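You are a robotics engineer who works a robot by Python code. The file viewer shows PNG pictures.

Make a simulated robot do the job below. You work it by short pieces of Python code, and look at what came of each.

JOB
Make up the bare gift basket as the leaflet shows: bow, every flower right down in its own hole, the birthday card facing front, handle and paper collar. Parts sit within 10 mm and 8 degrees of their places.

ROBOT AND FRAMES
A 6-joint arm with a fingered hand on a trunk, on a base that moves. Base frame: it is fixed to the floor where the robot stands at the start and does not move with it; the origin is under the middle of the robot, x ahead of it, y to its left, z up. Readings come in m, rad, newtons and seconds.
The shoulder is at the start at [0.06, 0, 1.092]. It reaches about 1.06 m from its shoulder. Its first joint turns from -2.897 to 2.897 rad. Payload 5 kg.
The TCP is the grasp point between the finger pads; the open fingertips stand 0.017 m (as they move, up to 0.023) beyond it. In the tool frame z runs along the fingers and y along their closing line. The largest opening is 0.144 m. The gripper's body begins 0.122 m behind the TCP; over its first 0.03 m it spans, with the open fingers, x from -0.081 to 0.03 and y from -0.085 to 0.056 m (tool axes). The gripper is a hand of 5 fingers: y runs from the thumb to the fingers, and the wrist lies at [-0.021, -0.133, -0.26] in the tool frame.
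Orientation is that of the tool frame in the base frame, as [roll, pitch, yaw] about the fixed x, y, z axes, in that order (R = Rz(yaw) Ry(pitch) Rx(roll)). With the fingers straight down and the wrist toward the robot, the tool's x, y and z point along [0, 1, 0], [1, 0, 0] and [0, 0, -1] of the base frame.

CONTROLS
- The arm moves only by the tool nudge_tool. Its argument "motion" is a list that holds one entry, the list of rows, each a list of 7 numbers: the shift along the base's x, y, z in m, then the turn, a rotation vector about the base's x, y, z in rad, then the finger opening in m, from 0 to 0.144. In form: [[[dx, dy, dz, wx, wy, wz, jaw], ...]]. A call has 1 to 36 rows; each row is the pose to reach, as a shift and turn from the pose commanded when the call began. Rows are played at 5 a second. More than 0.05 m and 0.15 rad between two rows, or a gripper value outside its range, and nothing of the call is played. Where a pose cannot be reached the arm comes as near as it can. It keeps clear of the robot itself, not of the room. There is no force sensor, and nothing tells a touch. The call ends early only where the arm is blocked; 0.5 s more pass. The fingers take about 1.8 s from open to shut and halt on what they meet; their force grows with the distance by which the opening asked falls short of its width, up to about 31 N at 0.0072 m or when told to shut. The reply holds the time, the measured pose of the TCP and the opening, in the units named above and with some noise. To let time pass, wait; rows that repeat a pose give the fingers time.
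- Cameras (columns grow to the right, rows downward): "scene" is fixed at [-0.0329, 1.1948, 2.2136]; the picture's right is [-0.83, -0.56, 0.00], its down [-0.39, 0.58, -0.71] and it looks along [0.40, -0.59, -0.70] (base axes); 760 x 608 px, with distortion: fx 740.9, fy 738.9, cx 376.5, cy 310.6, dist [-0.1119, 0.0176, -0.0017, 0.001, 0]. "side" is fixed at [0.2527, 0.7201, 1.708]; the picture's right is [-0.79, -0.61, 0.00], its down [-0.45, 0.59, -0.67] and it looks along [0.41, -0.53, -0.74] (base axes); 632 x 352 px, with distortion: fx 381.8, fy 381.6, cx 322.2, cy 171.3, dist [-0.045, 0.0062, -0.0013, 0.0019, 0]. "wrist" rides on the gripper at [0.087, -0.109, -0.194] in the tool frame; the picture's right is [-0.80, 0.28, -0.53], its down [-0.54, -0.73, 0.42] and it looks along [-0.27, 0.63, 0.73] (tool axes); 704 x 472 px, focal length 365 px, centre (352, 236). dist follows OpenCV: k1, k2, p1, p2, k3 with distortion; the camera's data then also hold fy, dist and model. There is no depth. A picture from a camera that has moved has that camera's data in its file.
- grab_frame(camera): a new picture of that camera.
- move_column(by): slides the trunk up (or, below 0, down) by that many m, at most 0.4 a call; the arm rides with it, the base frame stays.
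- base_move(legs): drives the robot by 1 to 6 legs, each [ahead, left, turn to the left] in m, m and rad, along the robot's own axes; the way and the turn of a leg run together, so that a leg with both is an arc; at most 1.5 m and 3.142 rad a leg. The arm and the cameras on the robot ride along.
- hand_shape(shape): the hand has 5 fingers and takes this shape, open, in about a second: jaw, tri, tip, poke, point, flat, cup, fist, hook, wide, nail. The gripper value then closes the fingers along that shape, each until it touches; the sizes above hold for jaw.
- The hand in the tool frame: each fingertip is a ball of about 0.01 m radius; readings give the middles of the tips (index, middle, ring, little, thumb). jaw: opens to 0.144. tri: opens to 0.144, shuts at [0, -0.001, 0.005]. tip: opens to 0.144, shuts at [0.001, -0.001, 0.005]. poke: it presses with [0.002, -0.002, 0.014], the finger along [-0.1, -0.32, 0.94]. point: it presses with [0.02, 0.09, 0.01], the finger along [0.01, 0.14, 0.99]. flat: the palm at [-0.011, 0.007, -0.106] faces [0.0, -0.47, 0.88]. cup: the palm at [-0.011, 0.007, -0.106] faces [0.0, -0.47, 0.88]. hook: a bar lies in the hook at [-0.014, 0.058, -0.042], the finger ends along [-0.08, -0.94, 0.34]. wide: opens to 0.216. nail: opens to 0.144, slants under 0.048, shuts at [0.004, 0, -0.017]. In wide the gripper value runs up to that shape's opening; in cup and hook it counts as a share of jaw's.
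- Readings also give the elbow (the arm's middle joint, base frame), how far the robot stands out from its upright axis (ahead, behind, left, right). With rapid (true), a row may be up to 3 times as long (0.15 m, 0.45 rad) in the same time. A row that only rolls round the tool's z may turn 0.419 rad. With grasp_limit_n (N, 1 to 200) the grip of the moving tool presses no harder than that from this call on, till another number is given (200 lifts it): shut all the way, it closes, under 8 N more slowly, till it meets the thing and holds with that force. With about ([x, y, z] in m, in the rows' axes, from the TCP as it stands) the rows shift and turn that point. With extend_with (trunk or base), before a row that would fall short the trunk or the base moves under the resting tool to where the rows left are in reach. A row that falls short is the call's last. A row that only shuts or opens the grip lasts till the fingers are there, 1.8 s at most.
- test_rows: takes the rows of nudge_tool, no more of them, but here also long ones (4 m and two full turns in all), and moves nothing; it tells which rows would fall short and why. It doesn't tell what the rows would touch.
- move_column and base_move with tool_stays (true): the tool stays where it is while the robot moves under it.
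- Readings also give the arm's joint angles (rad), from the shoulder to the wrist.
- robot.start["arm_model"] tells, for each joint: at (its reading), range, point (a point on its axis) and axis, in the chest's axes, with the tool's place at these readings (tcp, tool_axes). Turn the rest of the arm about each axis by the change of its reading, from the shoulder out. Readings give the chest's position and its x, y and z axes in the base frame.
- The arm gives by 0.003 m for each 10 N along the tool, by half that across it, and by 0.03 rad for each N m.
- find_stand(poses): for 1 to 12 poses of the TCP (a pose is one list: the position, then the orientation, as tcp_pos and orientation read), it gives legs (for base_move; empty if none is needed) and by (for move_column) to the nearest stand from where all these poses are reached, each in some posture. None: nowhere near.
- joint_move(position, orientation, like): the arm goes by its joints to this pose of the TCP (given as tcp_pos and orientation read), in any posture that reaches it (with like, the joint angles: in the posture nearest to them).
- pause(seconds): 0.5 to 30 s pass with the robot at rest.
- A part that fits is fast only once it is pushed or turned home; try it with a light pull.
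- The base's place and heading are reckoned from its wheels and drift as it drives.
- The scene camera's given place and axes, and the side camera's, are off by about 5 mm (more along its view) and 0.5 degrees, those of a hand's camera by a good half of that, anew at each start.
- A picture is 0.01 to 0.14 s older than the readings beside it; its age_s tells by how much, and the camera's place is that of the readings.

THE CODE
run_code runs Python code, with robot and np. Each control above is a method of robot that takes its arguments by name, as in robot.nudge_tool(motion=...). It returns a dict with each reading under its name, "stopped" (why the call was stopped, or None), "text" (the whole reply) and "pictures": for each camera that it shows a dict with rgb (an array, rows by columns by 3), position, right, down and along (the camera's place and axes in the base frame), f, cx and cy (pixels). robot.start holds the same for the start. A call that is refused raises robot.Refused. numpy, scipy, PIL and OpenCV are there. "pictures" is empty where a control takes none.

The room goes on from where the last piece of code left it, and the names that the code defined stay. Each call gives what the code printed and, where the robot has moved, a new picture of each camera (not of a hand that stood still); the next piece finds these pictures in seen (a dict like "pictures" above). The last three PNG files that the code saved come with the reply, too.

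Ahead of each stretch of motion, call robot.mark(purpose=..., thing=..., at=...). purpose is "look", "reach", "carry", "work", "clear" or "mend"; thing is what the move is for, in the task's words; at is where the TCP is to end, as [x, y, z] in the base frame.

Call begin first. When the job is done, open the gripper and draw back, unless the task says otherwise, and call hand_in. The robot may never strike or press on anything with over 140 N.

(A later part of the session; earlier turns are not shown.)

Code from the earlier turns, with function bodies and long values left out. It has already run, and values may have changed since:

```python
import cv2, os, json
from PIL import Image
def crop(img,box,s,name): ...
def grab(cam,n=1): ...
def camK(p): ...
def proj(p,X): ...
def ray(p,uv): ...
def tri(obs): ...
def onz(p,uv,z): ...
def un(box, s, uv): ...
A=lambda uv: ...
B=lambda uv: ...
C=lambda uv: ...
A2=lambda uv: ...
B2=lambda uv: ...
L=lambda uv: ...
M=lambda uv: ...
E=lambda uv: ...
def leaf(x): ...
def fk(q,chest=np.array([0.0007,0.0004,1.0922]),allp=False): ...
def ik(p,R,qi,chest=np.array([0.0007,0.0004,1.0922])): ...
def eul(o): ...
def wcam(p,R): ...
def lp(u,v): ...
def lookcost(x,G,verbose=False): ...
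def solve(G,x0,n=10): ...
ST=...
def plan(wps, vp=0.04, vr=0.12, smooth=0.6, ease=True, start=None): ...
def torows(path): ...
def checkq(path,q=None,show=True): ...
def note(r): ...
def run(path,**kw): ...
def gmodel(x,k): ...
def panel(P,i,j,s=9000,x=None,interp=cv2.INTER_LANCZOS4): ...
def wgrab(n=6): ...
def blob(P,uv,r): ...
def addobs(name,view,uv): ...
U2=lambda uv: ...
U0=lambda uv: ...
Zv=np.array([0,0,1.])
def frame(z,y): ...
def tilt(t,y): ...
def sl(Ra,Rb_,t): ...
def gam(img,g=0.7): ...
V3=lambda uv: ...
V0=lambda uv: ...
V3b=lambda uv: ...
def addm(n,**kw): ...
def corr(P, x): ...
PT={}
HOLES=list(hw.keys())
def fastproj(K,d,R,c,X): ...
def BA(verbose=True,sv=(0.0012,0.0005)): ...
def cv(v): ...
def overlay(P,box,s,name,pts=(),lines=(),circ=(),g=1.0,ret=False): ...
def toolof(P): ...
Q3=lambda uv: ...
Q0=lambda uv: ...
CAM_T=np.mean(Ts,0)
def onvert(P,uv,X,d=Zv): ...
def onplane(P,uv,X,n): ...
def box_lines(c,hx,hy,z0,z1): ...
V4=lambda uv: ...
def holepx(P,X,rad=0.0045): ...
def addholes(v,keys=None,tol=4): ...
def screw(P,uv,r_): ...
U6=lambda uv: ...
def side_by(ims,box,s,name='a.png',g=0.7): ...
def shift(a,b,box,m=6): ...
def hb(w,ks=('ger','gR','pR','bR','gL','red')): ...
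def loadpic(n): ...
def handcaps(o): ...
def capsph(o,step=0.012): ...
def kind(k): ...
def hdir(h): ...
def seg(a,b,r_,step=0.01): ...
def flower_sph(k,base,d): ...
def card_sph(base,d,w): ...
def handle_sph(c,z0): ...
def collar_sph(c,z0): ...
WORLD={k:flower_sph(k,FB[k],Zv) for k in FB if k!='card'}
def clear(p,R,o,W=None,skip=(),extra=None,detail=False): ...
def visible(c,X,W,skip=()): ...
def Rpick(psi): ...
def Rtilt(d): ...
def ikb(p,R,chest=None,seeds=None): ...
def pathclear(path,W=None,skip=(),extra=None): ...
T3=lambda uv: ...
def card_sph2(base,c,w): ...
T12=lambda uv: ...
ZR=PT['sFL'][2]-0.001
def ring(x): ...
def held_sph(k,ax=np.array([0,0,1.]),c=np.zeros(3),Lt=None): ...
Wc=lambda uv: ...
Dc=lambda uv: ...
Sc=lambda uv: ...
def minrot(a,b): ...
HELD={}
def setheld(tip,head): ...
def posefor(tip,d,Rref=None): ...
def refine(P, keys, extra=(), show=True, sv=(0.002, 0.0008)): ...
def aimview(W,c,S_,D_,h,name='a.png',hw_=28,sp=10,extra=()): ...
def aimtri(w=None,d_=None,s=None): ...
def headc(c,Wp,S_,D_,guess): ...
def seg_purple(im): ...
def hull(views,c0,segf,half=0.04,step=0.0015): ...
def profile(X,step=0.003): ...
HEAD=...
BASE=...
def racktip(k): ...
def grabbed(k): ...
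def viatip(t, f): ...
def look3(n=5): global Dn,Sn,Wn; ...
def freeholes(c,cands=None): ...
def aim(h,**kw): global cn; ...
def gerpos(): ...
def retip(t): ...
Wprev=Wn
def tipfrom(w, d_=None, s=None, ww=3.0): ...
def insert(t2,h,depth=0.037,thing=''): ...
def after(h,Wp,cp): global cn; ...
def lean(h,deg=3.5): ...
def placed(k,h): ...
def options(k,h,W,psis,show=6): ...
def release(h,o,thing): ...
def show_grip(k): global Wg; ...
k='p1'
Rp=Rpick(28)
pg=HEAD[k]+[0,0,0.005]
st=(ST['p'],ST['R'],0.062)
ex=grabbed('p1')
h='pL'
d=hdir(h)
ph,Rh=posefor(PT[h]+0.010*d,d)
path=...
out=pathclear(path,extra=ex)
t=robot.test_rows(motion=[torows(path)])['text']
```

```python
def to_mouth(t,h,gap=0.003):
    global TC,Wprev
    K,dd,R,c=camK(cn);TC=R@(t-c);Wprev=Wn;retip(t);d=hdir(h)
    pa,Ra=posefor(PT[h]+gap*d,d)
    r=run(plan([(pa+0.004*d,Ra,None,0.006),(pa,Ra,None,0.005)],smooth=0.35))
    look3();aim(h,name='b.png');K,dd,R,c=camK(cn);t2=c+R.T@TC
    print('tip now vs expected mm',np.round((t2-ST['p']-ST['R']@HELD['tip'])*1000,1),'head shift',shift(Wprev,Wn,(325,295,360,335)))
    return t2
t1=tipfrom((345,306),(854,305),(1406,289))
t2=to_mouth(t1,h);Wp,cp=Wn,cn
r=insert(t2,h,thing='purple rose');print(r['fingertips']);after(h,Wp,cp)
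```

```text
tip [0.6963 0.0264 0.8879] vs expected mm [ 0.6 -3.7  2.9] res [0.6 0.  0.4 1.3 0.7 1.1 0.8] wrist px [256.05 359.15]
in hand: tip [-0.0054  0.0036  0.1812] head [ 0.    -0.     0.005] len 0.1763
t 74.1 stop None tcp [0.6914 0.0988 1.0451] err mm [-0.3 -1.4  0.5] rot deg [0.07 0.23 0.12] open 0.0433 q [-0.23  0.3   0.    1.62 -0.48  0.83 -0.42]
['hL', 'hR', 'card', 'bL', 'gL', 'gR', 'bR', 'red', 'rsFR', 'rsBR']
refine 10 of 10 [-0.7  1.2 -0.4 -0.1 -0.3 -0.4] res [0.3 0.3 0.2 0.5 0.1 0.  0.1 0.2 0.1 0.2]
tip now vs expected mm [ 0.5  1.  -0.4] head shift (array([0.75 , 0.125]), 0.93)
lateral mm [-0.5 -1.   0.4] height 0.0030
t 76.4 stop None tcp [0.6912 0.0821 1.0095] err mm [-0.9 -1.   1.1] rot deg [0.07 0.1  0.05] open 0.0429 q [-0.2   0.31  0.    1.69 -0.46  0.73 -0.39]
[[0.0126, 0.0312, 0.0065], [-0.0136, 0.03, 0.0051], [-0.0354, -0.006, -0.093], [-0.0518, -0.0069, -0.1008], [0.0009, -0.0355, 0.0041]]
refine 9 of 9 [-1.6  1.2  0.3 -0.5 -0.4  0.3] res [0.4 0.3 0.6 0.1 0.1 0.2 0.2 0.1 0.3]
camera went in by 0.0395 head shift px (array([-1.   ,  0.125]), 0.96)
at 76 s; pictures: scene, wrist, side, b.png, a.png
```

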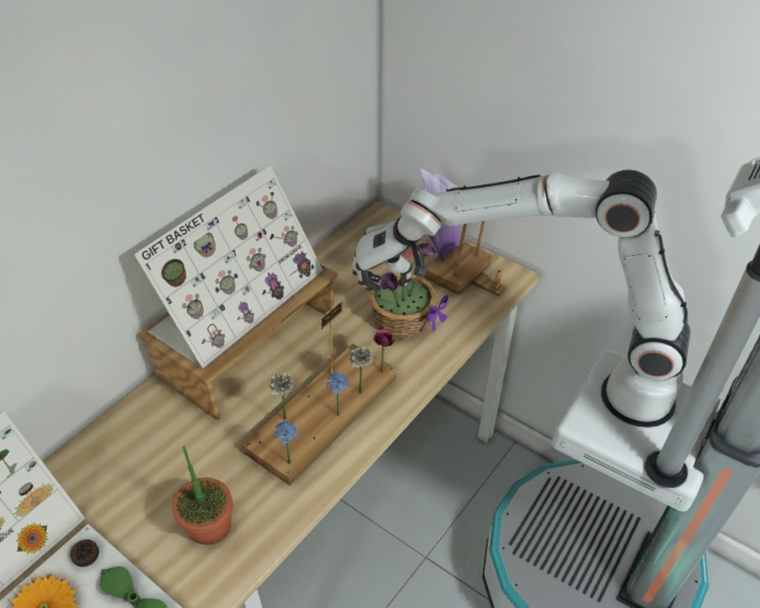

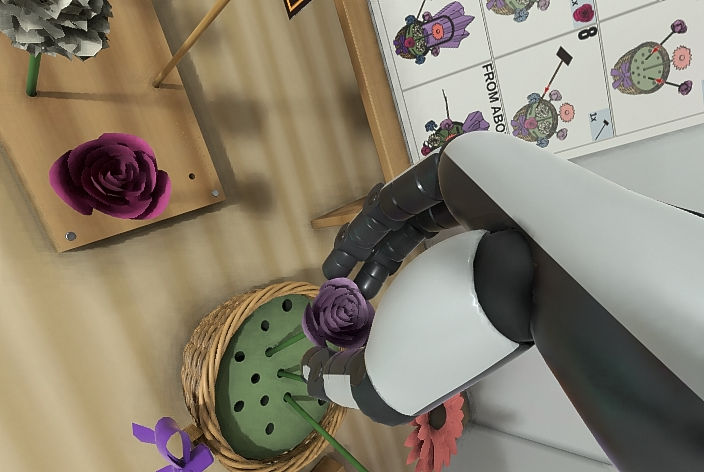

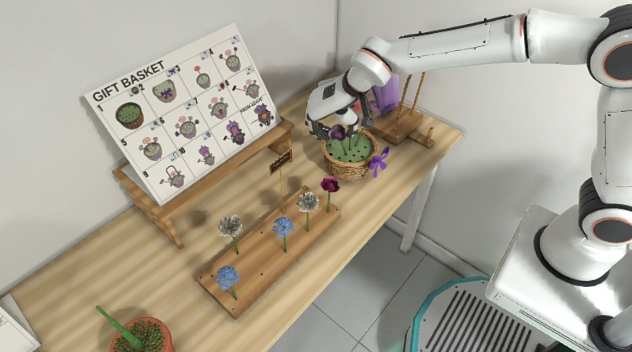

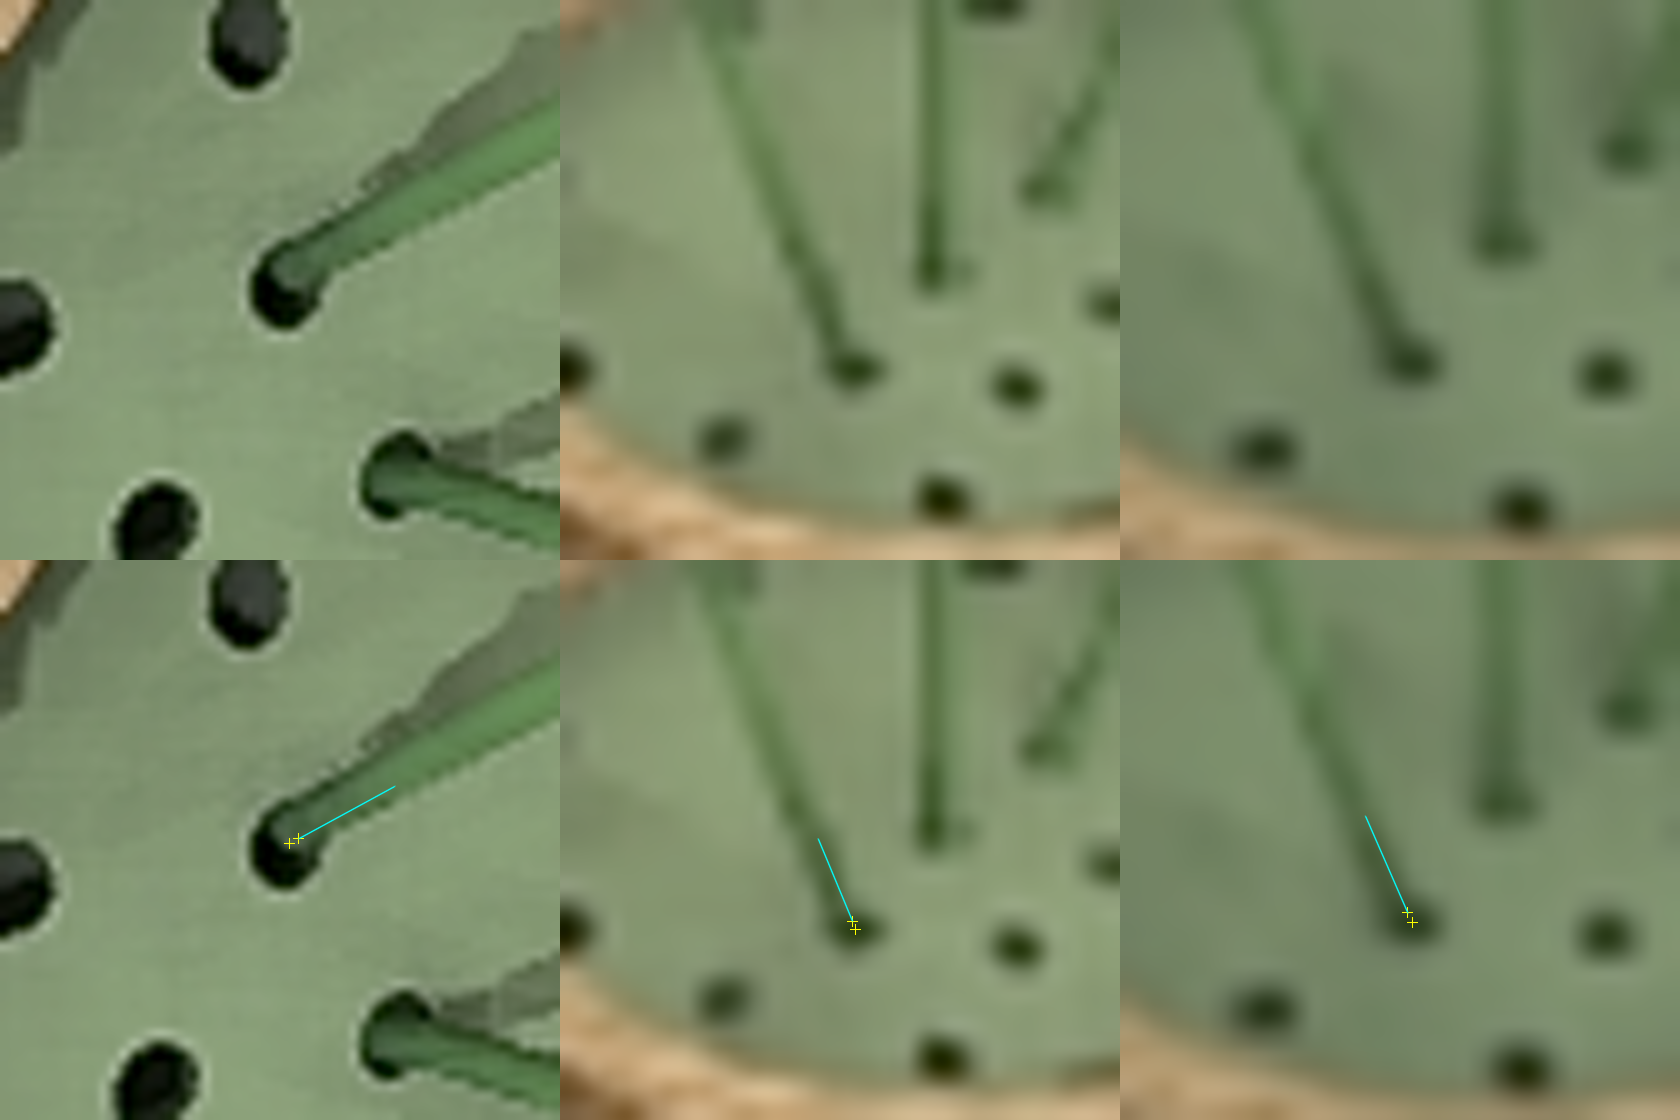

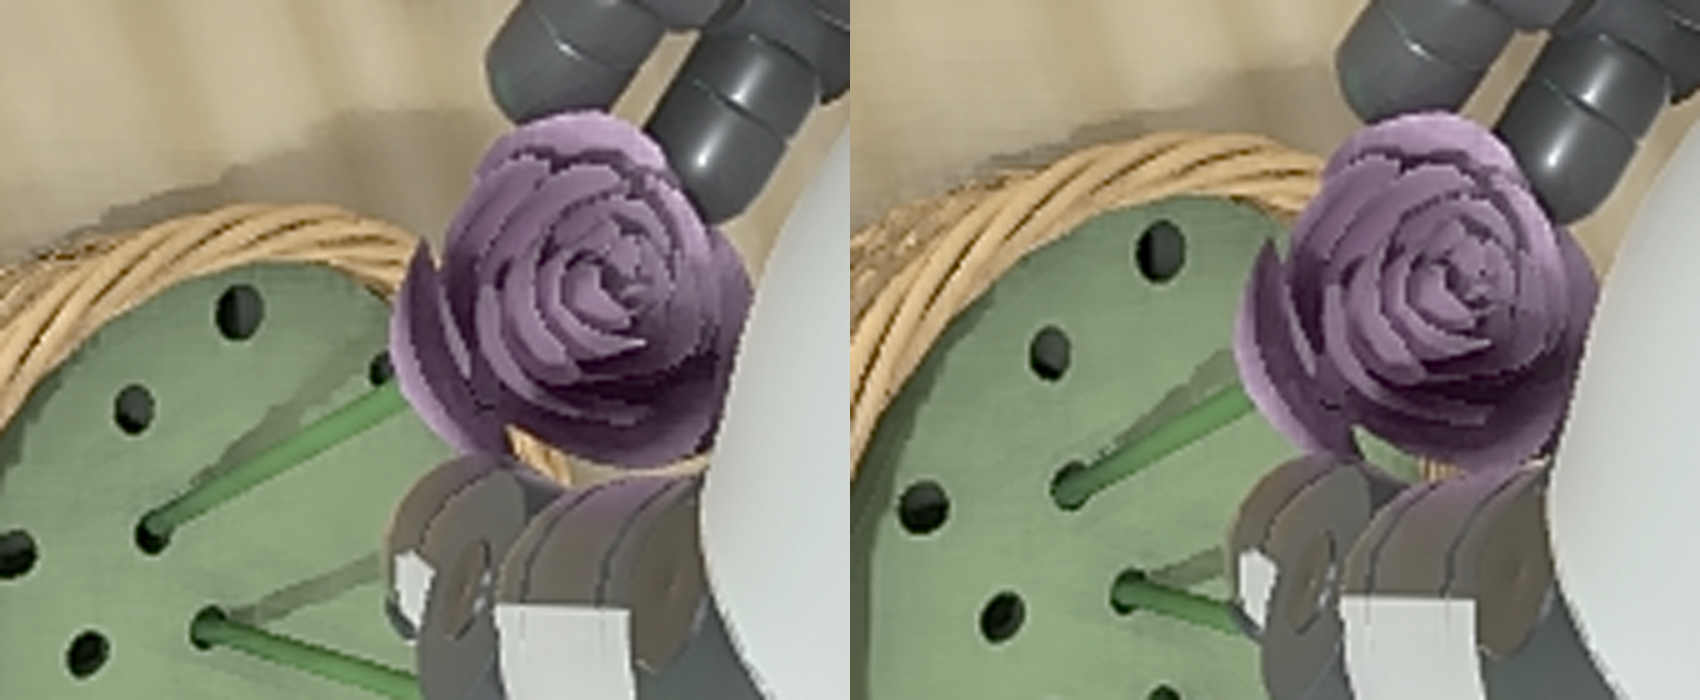

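```python
placed('p1','pL')
SEEDS=[[-0.3,0.4,0,1.6,0.,1.0,0.],[-0.3,0.4,0,1.9,-1.4,1.2,2.0],[0.2,0.4,0,1.9,1.2,1.2,-2.2]]
def placeopts(k,h,W,psis,o=None,dz=0.005):
    L_,r_=kind(k);d=hdir(h)
    for psi in psis:
        Rq=Rtilt(d)@Rpick(psi);pq=PT[h]+d*(L_+dz);b=clear(pq,Rq,o or 2*r_,W,skip=(k,))
        if b[0]<0.001:print(' ',psi,b[0],end=';');continue
        q2,e2=ikb(pq,Rq,seeds=SEEDS);q4,e4=ik(pq+0.06*d,Rq,q2,ST['chest'])
        print('\n ',psi,b,'%.2f'%max(e2,e4),np.round(q2[3:],1),visible(pq+d*0.04+Rq@CAM_T,PT[h],W,skip=(k,)),end='')
    print()
W_={k:v for k,v in WORLD.items()}
print('gR first');placeopts('g2','gR',W_,range(-150,151,15))
print('gL second');placeopts('g1','gL',{**W_,'x':flower_sph('g2',PT['gR'],lean('gR'))},range(-150,151,15))
print('gL first');placeopts('g2','gL',W_,range(-150,151,15))
print('gR second');placeopts('g1','gR',{**W_,'x':flower_sph('g2',PT['gL'],lean('gL'))},range(-150,151,15))
```

```text
gR first

  -150 (0.011, 'thumb', 'in_ger') 0.00 [ 1.6 -0.6  1.6  2.2] (0.021, 'in_ger')
  -135 (0.017, 'thumb', 'in_ger') 0.00 [ 1.7 -0.7  1.4  2.2] (0.011, 'in_ger')
  -120 (0.025, 'thumb', 'in_ger') 0.00 [ 1.8 -0.8  1.3  2.1] (0.008, 'in_ger')
  -105 (0.029, 'index', 'in_pR') 0.00 [ 1.9 -0.9  1.1  2.1] (0.013, 'in_ger')
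  -90 (0.02, 'index', 'in_pR') 0.00 [ 2.1 -1.   1.   2.1] (0.023, 'in_pR')
  -75 (0.013, 'index', 'in_pR') 0.00 [ 2.2 -1.2  0.8  2.1] (0.024, 'in_pR')
  -60 (0.01, 'index', 'in_pR') 0.00 [ 2.3 -1.4  0.6  2.1] (0.024, 'in_pR')
  -45 (0.013, 'index', 'in_pR') 0.00 [ 2.4 -1.7  0.4  2.3] (0.024, 'in_pR')
  -30 (0.01, 'middle', 'in_pR') 0.00 [ 2.4 -2.6  0.2  3. ] (0.024, 'in_pR')
  -15 (0.011, 'middle', 'in_pR') 0.00 [ 2.4  2.7  0.3 -2.6] (0.025, 'in_pR')
  0 (0.009, 'index', 'in_ger') 0.00 [ 2.4  2.1  0.5 -2.4] (0.023, 'rim')
  15 (0.012, 'middle', 'in_ger') 0.00 [ 2.3  1.7  0.7 -2.4] (0.02, 'rim')
  30 (0.008, 'middle', 'in_ger') 0.00 [ 2.2  1.4  0.9 -2.5] (0.018, 'rim')
  45 (0.009, 'middle', 'in_ger') 0.00 [ 2.1  1.2  1.1 -2.6] (0.016, 'rim')
  60 (0.015, 'middle', 'in_ger') 0.00 [ 2.   1.   1.2 -2.8] (0.016, 'rim')
  75 (0.021, 'ring', 'in_ger') 0.00 [ 1.9  0.8  1.3 -2.9] (0.016, 'rim')
  90 (0.022, 'little', 'in_ger') 0.00 [ 1.8  0.6  1.5 -3. ] (0.017, 'rim')
  105 (0.02, 'thumb', 'in_pR') 0.00 [ 1.7 -1.8 -1.6  0.9] (0.019, 'rim')
  120 (0.013, 'thumb', 'in_pR') 0.00 [1.6 0.2 1.7 3. ] (0.022, 'rim')
  135 (0.01, 'thumb', 'in_pR') 0.00 [1.5 0.  1.8 2.8] (0.022, 'in_pR')
  150 (0.011, 'thumb', 'in_pR') 0.00 [ 1.5 -0.1  1.8  2.7] (0.022, 'in_pR')
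gL second

  -150 (0.009, 'index', 'x') 0.00 [ 1.5 -1.   1.9  2.6] (0.018, 'in_ger')
  -135 (0.002, 'index', 'x') 0.00 [ 1.6 -1.1  1.8  2.5] (0.022, 'in_pL')  -120 -0.002;  -105 0.0;  -90 -0.002;  -75 -0.002;
  -60 (0.003, 'middle', 'x') 0.00 [ 2.1 -1.7  1.2  2.1] (0.023, 'in_pL')
  -45 (0.011, 'middle', 'x') 0.00 [ 2.2 -1.8  1.1  2.1] (0.022, 'rim')
  -30 (0.014, 'middle', 'in_ger') 0.00 [ 2.3 -1.9  0.9  2. ] (0.019, 'rim')
  -15 (0.011, 'middle', 'in_ger') 0.00 [ 2.4 -2.1  0.7  2. ] (0.017, 'rim')
  0 (0.013, 'middle', 'in_ger') 0.00 [ 2.4 -2.3  0.5  2.1] (0.016, 'rim')
  15 (0.011, 'index', 'in_pL') 0.00 [ 2.4 -2.8  0.2  2.4] (0.016, 'rim')
  30 (0.012, 'index', 'in_pL') 0.00 [ 2.3  2.1  0.2 -2.7] (0.017, 'rim')
  45 (0.009, 'thumb', 'x') 0.00 [ 2.2  1.2  0.4 -2.2] (0.018, 'rim')
  60 (0.002, 'thumb', 'x') 0.00 [ 2.1  0.9  0.6 -2.2] (0.02, 'rim')  75 -0.002;  90 -0.001;
  105 (0.005, 'thumb', 'x') 0.00 [ 1.8  0.2  1.2 -2.5] (0.004, 'x')
  120 (0.013, 'thumb', 'x') 0.00 [ 1.7 -0.   1.3 -2.7] (0.001, 'x')
  135 (0.016, 'thumb', 'in_ger') 0.00 [ 1.6 -0.2  1.5 -2.9] (0.006, 'x')
  150 (0.014, 'thumb', 'in_ger') 0.01 [ 1.5 -0.4  1.6 -3. ] (0.015, 'x')
gL first

  -150 (0.01, 'thumb', 'in_pL') 0.00 [ 1.5 -1.   1.9  2.6] (0.018, 'in_ger')
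  -135 (0.011, 'thumb', 'in_pL') 0.00 [ 1.6 -1.1  1.8  2.5] (0.022, 'in_pL')
  -120 (0.016, 'thumb', 'in_pL') 0.00 [ 1.7 -1.2  1.7  2.4] (0.015, 'in_pL')
  -105 (0.024, 'thumb', 'in_pL') 0.00 [ 1.8 -1.3  1.6  2.3] (0.011, 'in_pL')
  -90 (0.032, 'index', 'in_ger') 0.00 [ 1.9 -1.4  1.5  2.2] (0.015, 'in_pL')
  -75 (0.022, 'index', 'in_ger') 0.00 [ 2.  -1.5  1.4  2.2] (0.022, 'in_pL')
  -60 (0.015, 'index', 'in_ger') 0.00 [ 2.1 -1.7  1.2  2.1] (0.023, 'in_pL')
  -45 (0.013, 'index', 'in_ger') 0.00 [ 2.2 -1.8  1.1  2.1] (0.022, 'rim')
  -30 (0.014, 'middle', 'in_ger') 0.00 [ 2.3 -1.9  0.9  2. ] (0.019, 'rim')
  -15 (0.011, 'middle', 'in_ger') 0.00 [ 2.4 -2.1  0.7  2. ] (0.017, 'rim')
  0 (0.013, 'middle', 'in_ger') 0.00 [ 2.4 -2.3  0.5  2.1] (0.016, 'rim')
  15 (0.011, 'index', 'in_pL') 0.00 [ 2.4 -2.8  0.2  2.4] (0.016, 'rim')
  30 (0.012, 'index', 'in_pL') 0.00 [ 2.3  2.1  0.2 -2.7] (0.017, 'rim')
  45 (0.01, 'middle', 'in_pL') 0.00 [ 2.2  1.2  0.4 -2.2] (0.018, 'rim')
  60 (0.01, 'middle', 'in_pL') 0.00 [ 2.1  0.9  0.6 -2.2] (0.02, 'rim')
  75 (0.014, 'middle', 'in_pL') 0.00 [ 2.   0.6  0.8 -2.3] (0.023, 'rim')
  90 (0.022, 'middle', 'in_pL') 0.00 [ 1.9  0.4  1.  -2.4] (0.025, 'in_pL')
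  105 (0.031, 'little', 'in_pL') 0.00 [ 1.8  0.2  1.2 -2.5] (0.024, 'in_pL')
  120 (0.023, 'thumb', 'in_ger') 0.00 [ 1.7 -0.   1.3 -2.7] (0.024, 'in_pL')
  135 (0.016, 'thumb', 'in_ger') 0.00 [ 1.6 -0.2  1.5 -2.9] (0.024, 'in_pL')
  150 (0.014, 'thumb', 'in_ger') 0.01 [ 1.5 -0.4  1.6 -3. ] (0.024, 'in_pL')
gR second

  -150 (0.011, 'thumb', 'in_ger') 0.00 [ 1.6 -0.6  1.6  2.2] (0.021, 'in_ger')
  -135 (0.017, 'thumb', 'in_ger') 0.00 [ 1.7 -0.7  1.4  2.2] (0.011, 'in_ger')
  -120 (0.01, 'thumb', 'x') 0.00 [ 1.8 -0.8  1.3  2.1] (0.008, 'in_ger')
  -105 (0.002, 'thumb', 'x') 0.00 [ 1.9 -0.9  1.1  2.1] (0.013, 'in_ger')  -90 -0.002;  -75 -0.001;
  -60 (0.005, 'thumb', 'x') 0.00 [ 2.3 -1.4  0.6  2.1] (0.004, 'x')
  -45 (0.013, 'thumb', 'x') 0.00 [ 2.4 -1.7  0.4  2.3] (0.001, 'x')
  -30 (0.01, 'middle', 'in_pR') 0.00 [ 2.4 -2.6  0.2  3. ] (0.005, 'x')
  -15 (0.011, 'middle', 'in_pR') 0.00 [ 2.4  2.7  0.3 -2.6] (0.015, 'x')
  0 (0.009, 'index', 'in_ger') 0.00 [ 2.4  2.1  0.5 -2.4] (0.021, 'x')
  15 (0.012, 'middle', 'in_ger') 0.00 [ 2.3  1.7  0.7 -2.4] (0.02, 'rim')
  30 (0.008, 'middle', 'in_ger') 0.00 [ 2.2  1.4  0.9 -2.5] (0.018, 'rim')
  45 (0.009, 'index', 'x') 0.00 [ 2.1  1.2  1.1 -2.6] (0.016, 'rim')
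  60 (0.002, 'index', 'x') 0.00 [ 2.   1.   1.2 -2.8] (0.016, 'rim')  75 -0.002;  90 0.0;  105 -0.001;  120 -0.002;
  135 (0.003, 'middle', 'x') 0.00 [1.5 0.  1.8 2.8] (0.022, 'in_pR')
  150 (0.011, 'thumb', 'in_pR') 0.00 [ 1.5 -0.1  1.8  2.7] (0.022, 'in_pR')
at 76 s; pictures: none, as the robot has not moved
```

```python
k='g2'
for psi in(-30,-40,-50,-60,-70):print(psi,clear(HEAD[k]+[0,0,0.003],Rpick(psi),0.072,skip=(k,)))
Rp=Rpick(-40);pg=HEAD[k]+[0,0,0.003];d=hdir('pL')
st=(ST['p'],ST['R'],0.062)
path=plan([(ST['p']+0.048*d,None,0.062,0.025),([0.645,0.19,1.07],sl(ST['R'],Rp,0.5),0.068),(pg+[-0.003,-0.005,0.065],Rp,0.074),(pg+[0,0,0.035],Rp,0.074,0.03),(pg,Rp,0.074,0.02)],smooth=0.5,start=st,vp=0.046,vr=0.13)
checkq(path);out=pathclear(path,skip=(k,'in_pL'));print([(a[0],a[2]) for a in out])
assert min(a[0] for a in out)>0.010
release('pL',0.062,'purple rose')
robot.mark(purpose='reach',thing='carnation',at=list(pg))
r=run(path+[(pg,Rp,0.012)],grasp_limit_n=8);show_grip(k)
```

```text
-30 (0.017, 'index2', 'card')
-40 (0.019, 'index2', 'card')
-50 (0.015, 'middle', 'red')
-60 (0.01, 'middle', 'red')
-70 (0.006, 'middle', 'red')
n 16 maxerr 0.0000 maxstep 0.20 min|q5| 0.73 end [-0.68  0.47  0.    1.59 -1.09  1.26  1.39]
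min clearance (0.013, 'index', 'card') row 10 of 16
[(0.039, 'in_ger'), (0.045, 'in_ger'), (0.062, 'in_ger'), (0.07, 'card'), (0.061, 'card'), (0.054, 'card'), (0.046, 'card'), (0.036, 'card'), (0.024, 'card'), (0.016, 'card'), (0.013, 'card'), (0.017, 'card'), (0.015, 'card'), (0.016, 'card'), (0.018, 'card'), (0.019, 'card')]
t 78.1 stop None tcp [0.6913 0.0822 1.0097] err mm [-0.8 -0.9  1.3] rot deg [0.02 0.2  0.12] open 0.0625 q [-0.2   0.31  0.    1.69 -0.46  0.73 -0.39]
t 83.2 stop None tcp [0.6246 0.2909 0.9695] err mm [-1.3  0.4  0.5] rot deg [-0.15  0.17  0.36] open 0.037 q [-0.68  0.47  0.    1.6  -1.09  1.25  1.39]
[[0.0128, 0.0293, 0.0067], [-0.0116, 0.0272, 0.0045], [-0.0344, -0.0104, -0.0856], [-0.0507, -0.0102, -0.0939], [-0.0005, -0.0324, 0.0035]]
at 83 s; pictures: scene, wrist, side, a.png
```

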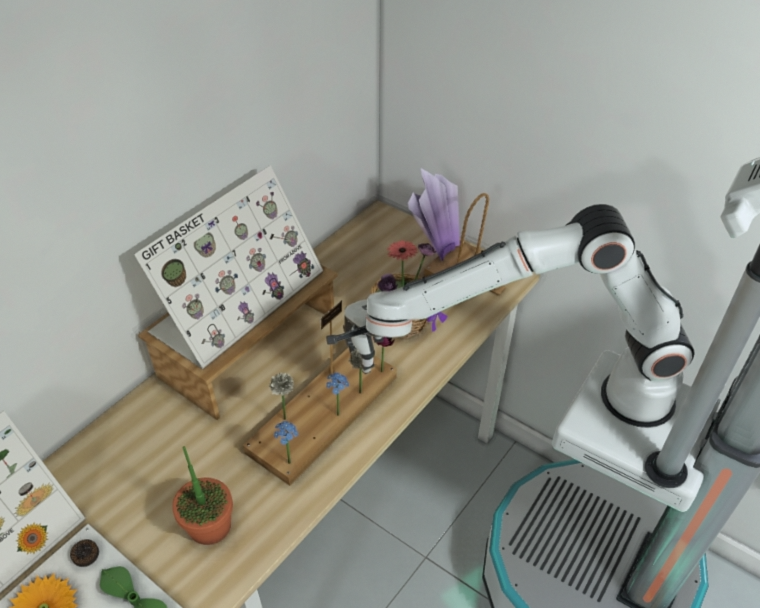

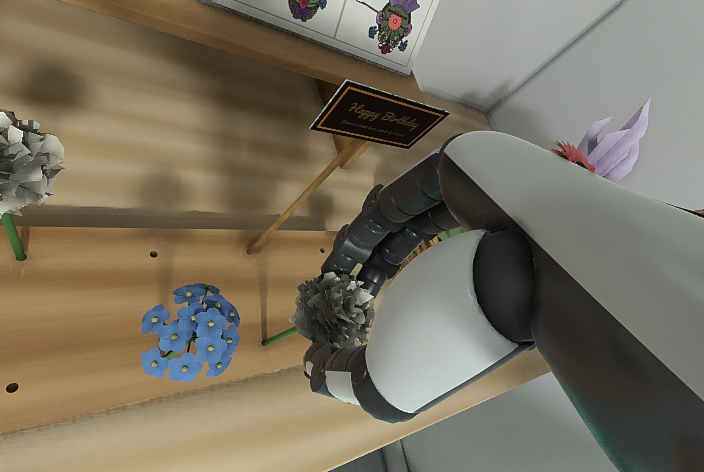

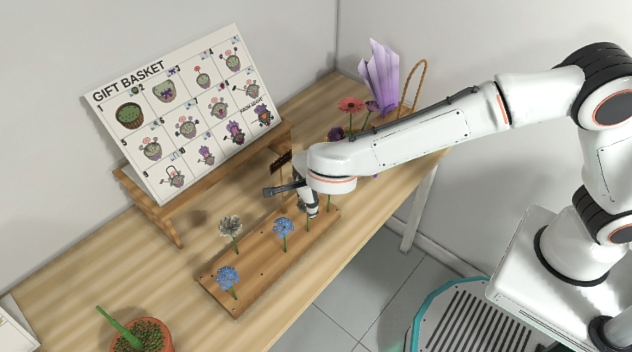

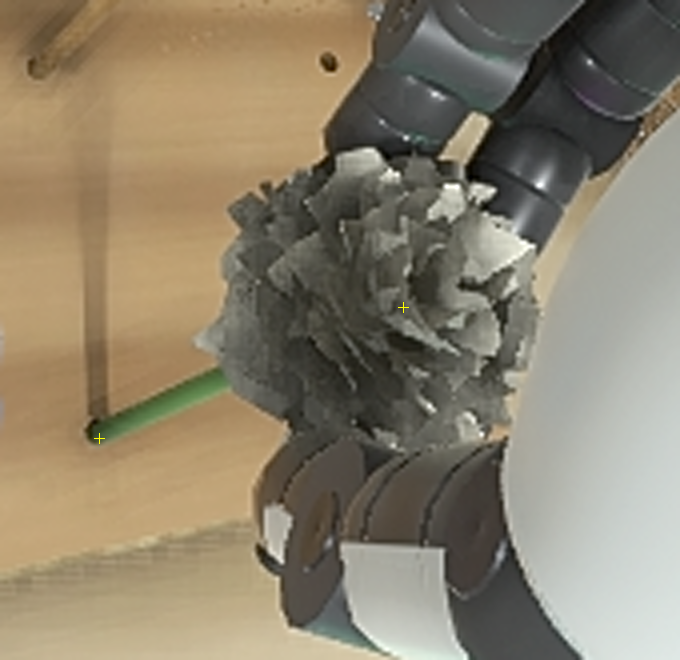

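```python
ex=grabbed('g2');h='gR';d=hdir(h)
ph,Rh=posefor(PT[h]+0.010*d,d,Rtilt(d)@Rpick(-75))
path=plan([(ST['p']+[-0.001,0,0.04],None,None,0.016),viatip([0.60,0.27,0.90],0.0),viatip([0.578,0.18,0.945],0.25),viatip([0.615,0.04,0.955],0.8),(ph+0.045*d,Rh,None),(ph,Rh,None,0.018)],smooth=0.5,vp=0.045)
Q=checkq(path);out=pathclear(path,extra=ex);print([(a[0],a[2]) for a in out])
assert min(a[0] for a in out)>0.011
t=robot.test_rows(motion=[torows(path)])['text'];print(t[:30]);assert t.startswith('every row')
robot.mark(purpose='carry',thing='carnation',at=list(posefor(PT[h]-0.035*d,d,Rh)[0]))
r=run(path);look3();aim(h)
```

```text
in hand: tip [0.0036 0.0061 0.1653] head [0.    0.    0.003] len 0.1625
n 16 maxerr 0.0000 maxstep 0.11 min|q5| 0.81 end [-0.08 -0.06  0.    2.16 -0.99  0.81  1.83]
min clearance (0.019, 'held', 'red') row 5 of 16
[(0.024, 'card'), (0.025, 'card'), (0.029, 'card'), (0.046, 'card'), (0.037, 'red'), (0.019, 'red'), (0.019, 'red'), (0.034, 'red'), (0.062, 'red'), (0.041, 'bow'), (0.029, 'bow'), (0.033, 'bow'), (0.031, 'rim'), (0.029, 'rim'), (0.026, 'in_pR'), (0.023, 'in_pR')]
every row is in reach
fingerti
t 87.4 stop None tcp [ 0.6014 -0.0406  1.034 ] err mm [-1.7 -1.6 -0.3] rot deg [-0.08  0.25  0.1 ] open 0.0378 q [-0.08 -0.06  0.    2.16 -0.98  0.81  1.82]
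['hL', 'hR', 'bL', 'gL', 'red']
refine 5 of 5 [ 1.1 -0.8 -4.  -0.2  0.2  0.3] res [0.1 0.3 0.1 0.1 0.1]
at 87 s; pictures: scene, wrist, side, a.png
```

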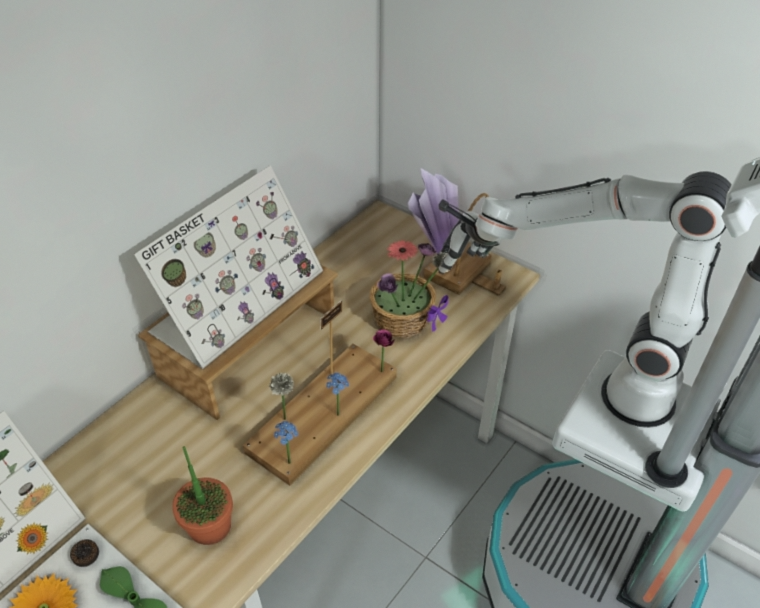

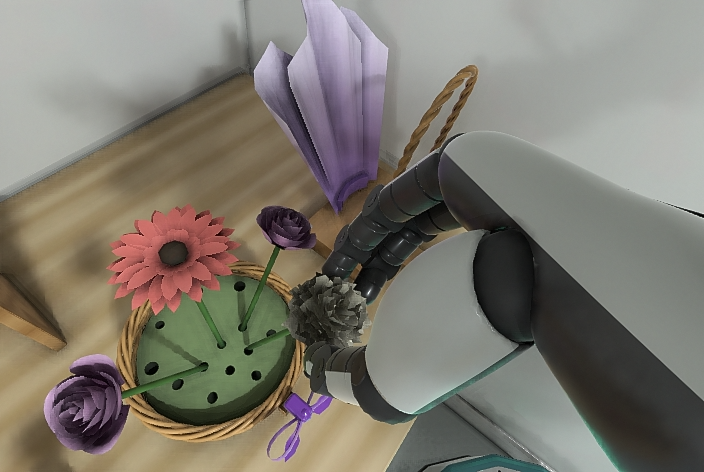

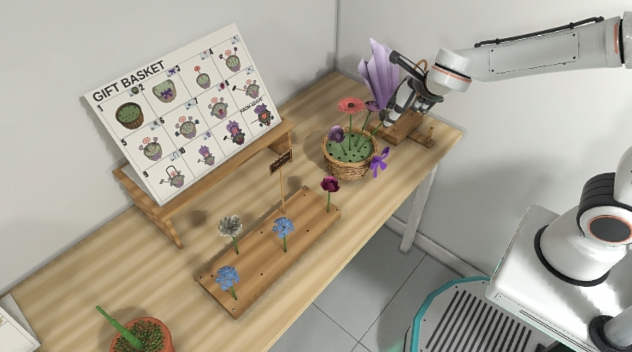

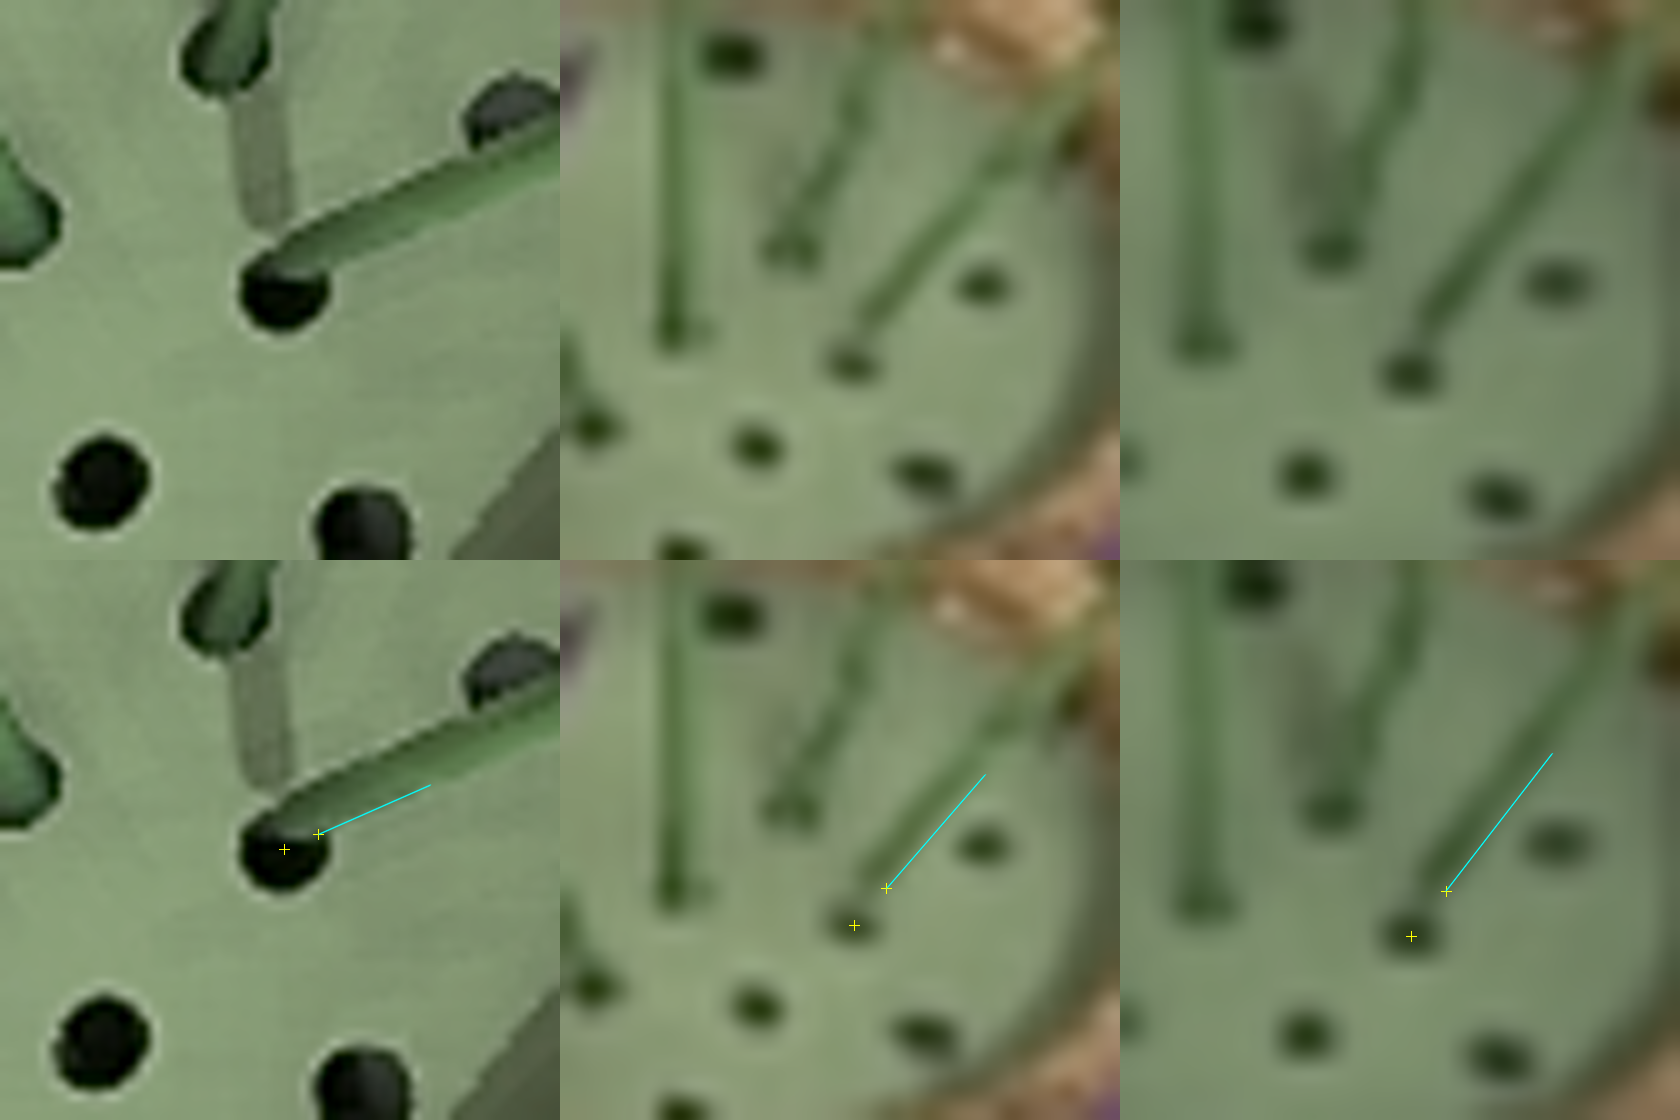

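```python
t1=tipfrom((292,259),(866,325),(1426,325))
t2=to_mouth(t1,h)
def tipcheck(t2,h,name='a.png'):
    u=np.round(proj(cn,PT[h])[0]).astype(int);box=(u[0]-20,u[1]-20,u[0]+20,u[1]+20)
    a=overlay(cn,box,12,'',g=0.75,ret=True);b=overlay(cn,box,12,'',pts=[PT[h]],circ=[(t2,0.0025)],g=0.75,ret=True);Image.fromarray(np.hstack([a,b])).save(name)
tipcheck(t2,h);os.remove('b.png')
```

```text
tip [ 0.6714 -0.0108  0.8849] vs expected mm [ 3.   0.4 -0.1] res [ 0.   0.1  0.5 -0.6 -0.2 -0.2 -0.9] wrist px [248.75 347.45]
in hand: tip [0.0063 0.0066 0.1665] head [-0.    -0.     0.003] len 0.1638
t 88.3 stop None tcp [ 0.6059 -0.0373  1.0307] err mm [0.5 0.8 1.5] rot deg [-0.14 -0.2  -0.21] open 0.0378 q [-0.08 -0.04  0.    2.15 -0.99  0.82  1.83]
['hL', 'bL', 'gL', 'red']
refine 4 of 4 [ 0.2 -1.  -1.8  0.   0.   0.3] res [0.3 0.1 0.  0.2]
tip now vs expected mm [ 2.  -0.1  1.2] head shift (array([0., 0.]), 0.99)
at 88 s; pictures: scene, wrist, side, a.png
```

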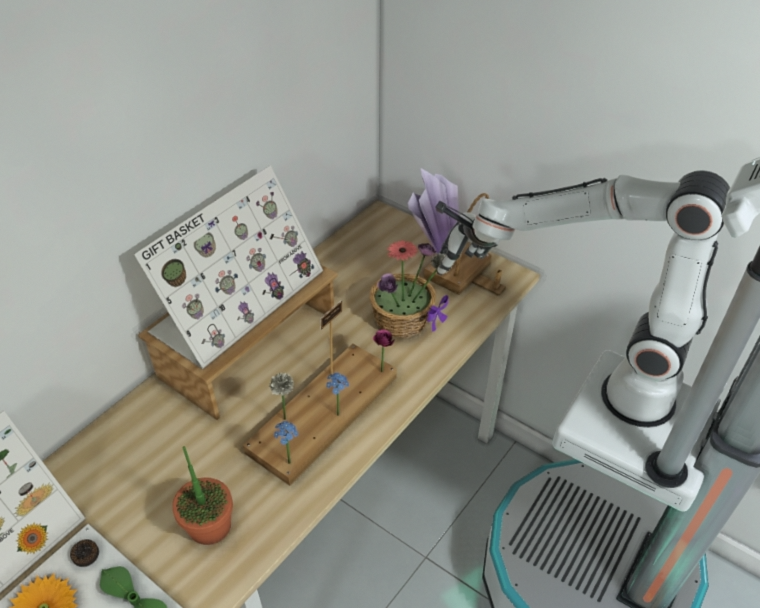

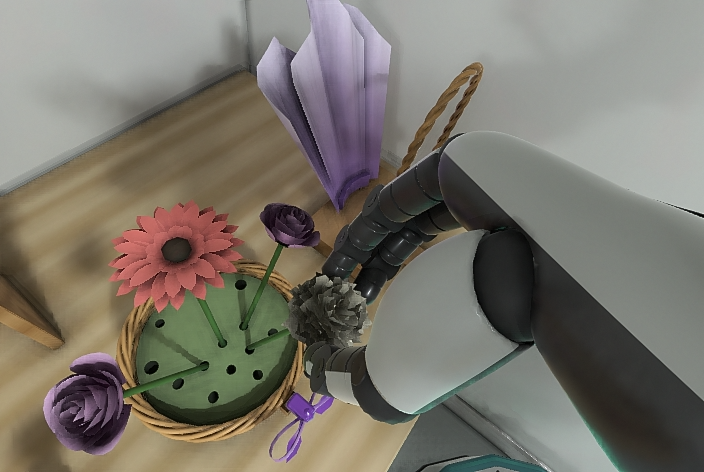

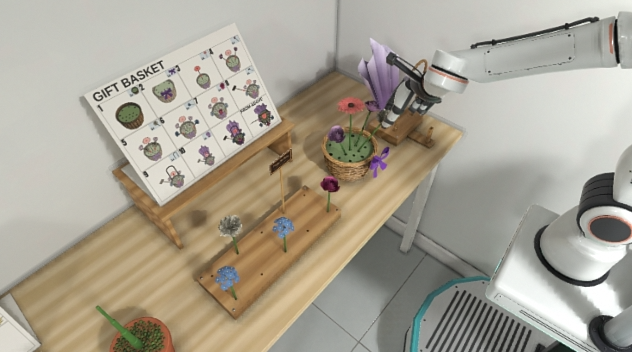

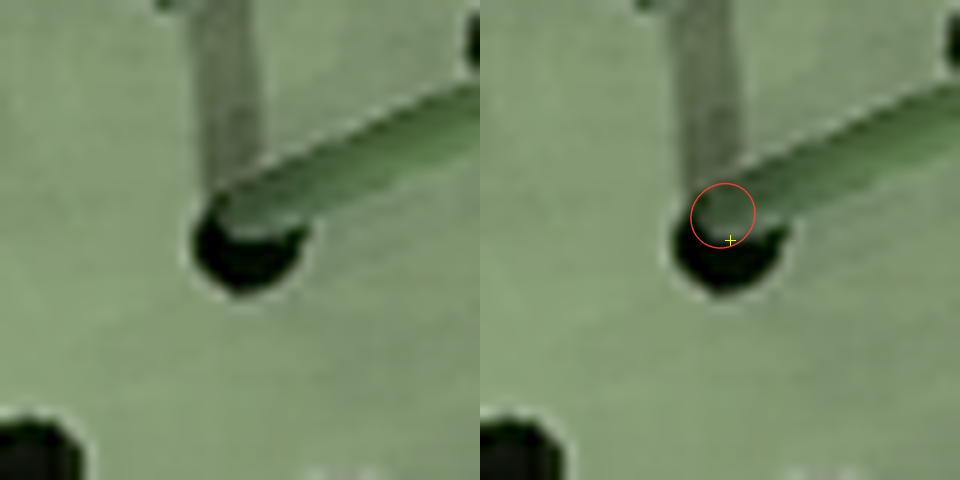

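```python
def insert2(t2,h,thing,depth=0.037,first=0.005,force_two=False):
    global cn
    d=hdir(h);dl=PT[h]-t2;h0=-dl@d;dl-=d*(dl@d);Wp,cp=Wn,cn
    if np.linalg.norm(dl)<0.0012 and not force_two:
        r=insert(t2,h,depth,thing);after(h,Wp,cp);print('height was %.4f'%h0);return True
    print('lateral mm',np.round(dl*1000,1),'height %.4f'%h0)
    p1_=ST['p']+dl;Ra=ST['R'];p2_=p1_-d*(h0+depth);robot.mark(purpose='work',thing=thing,at=list(p2_))
    r=run([(p1_,Ra,ST['o'])]+plan([(p1_-d*(h0+first),Ra,None,0.003)],start=(p1_,Ra,ST['o']),smooth=0.3))
    look3(3);cn=refine(Wn,freeholes(cv(Wn),HOLES+['rsFR','rsBR','sFL']));went=-(cn['position']-cp['position'])@d;sh=shift(Wp,Wn,(325,295,360,335))
    K,dd,R,c=camK(cn);t3=c+R.T@TC;off=t3-PT[h];dep=-off@d;off+=dep*d
    print('went %.4f'%went,'depth %.4f'%dep,'offset',np.round(off*1000,1),'shift',sh)
    if went<h0+first-0.0025 or np.abs(sh[0]).max()>1.3 or np.linalg.norm(off)>0.0025:
        tipcheck(t3,h);print('NOT CONTINUED');return False
    r=run(plan([(p2_,Ra,None,0.008)],smooth=0.4));after(h,Wp,cp);return True
insert2(t2,h,'carnation')
```

```text
lateral mm [-2.1  0.  -0.9] height 0.0033
t 89.5 stop None tcp [ 0.6053 -0.0375  1.0206] err mm [-1.2 -0.8 -0.2] rot deg [ 0.18  0.06 -0.11] open 0.0378 q [-0.08 -0.03  0.    2.15 -0.99  0.8   1.84]
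refine 5 of 5 [ 1.9 -0.3 -3.5 -0.6  0.5  0.6] res [0.1 0.3 0.1 0.1 0.2]
went 0.0079 depth 0.0051 offset [-1.2  0.7 -0.4] shift (array([0.125, 0.125]), 0.96)
t 90.8 stop None tcp [ 0.6199 -0.033   0.9944] err mm [ 0.7 -1.7  2.5] rot deg [ 0.21 -0.05 -0.17] open 0.038 q [-0.09  0.04  0.    2.14 -1.04  0.76  1.94]
refine 5 of 5 [ 1.7 -0.1 -4.6 -0.6  0.6  0. ] res [0.1 0.2 0.  0.1 0.2]
camera went in by 0.0377 head shift px (array([ 0.375, -0.125]), 0.93)
at 91 s; pictures: scene, wrist, side, a.png
```

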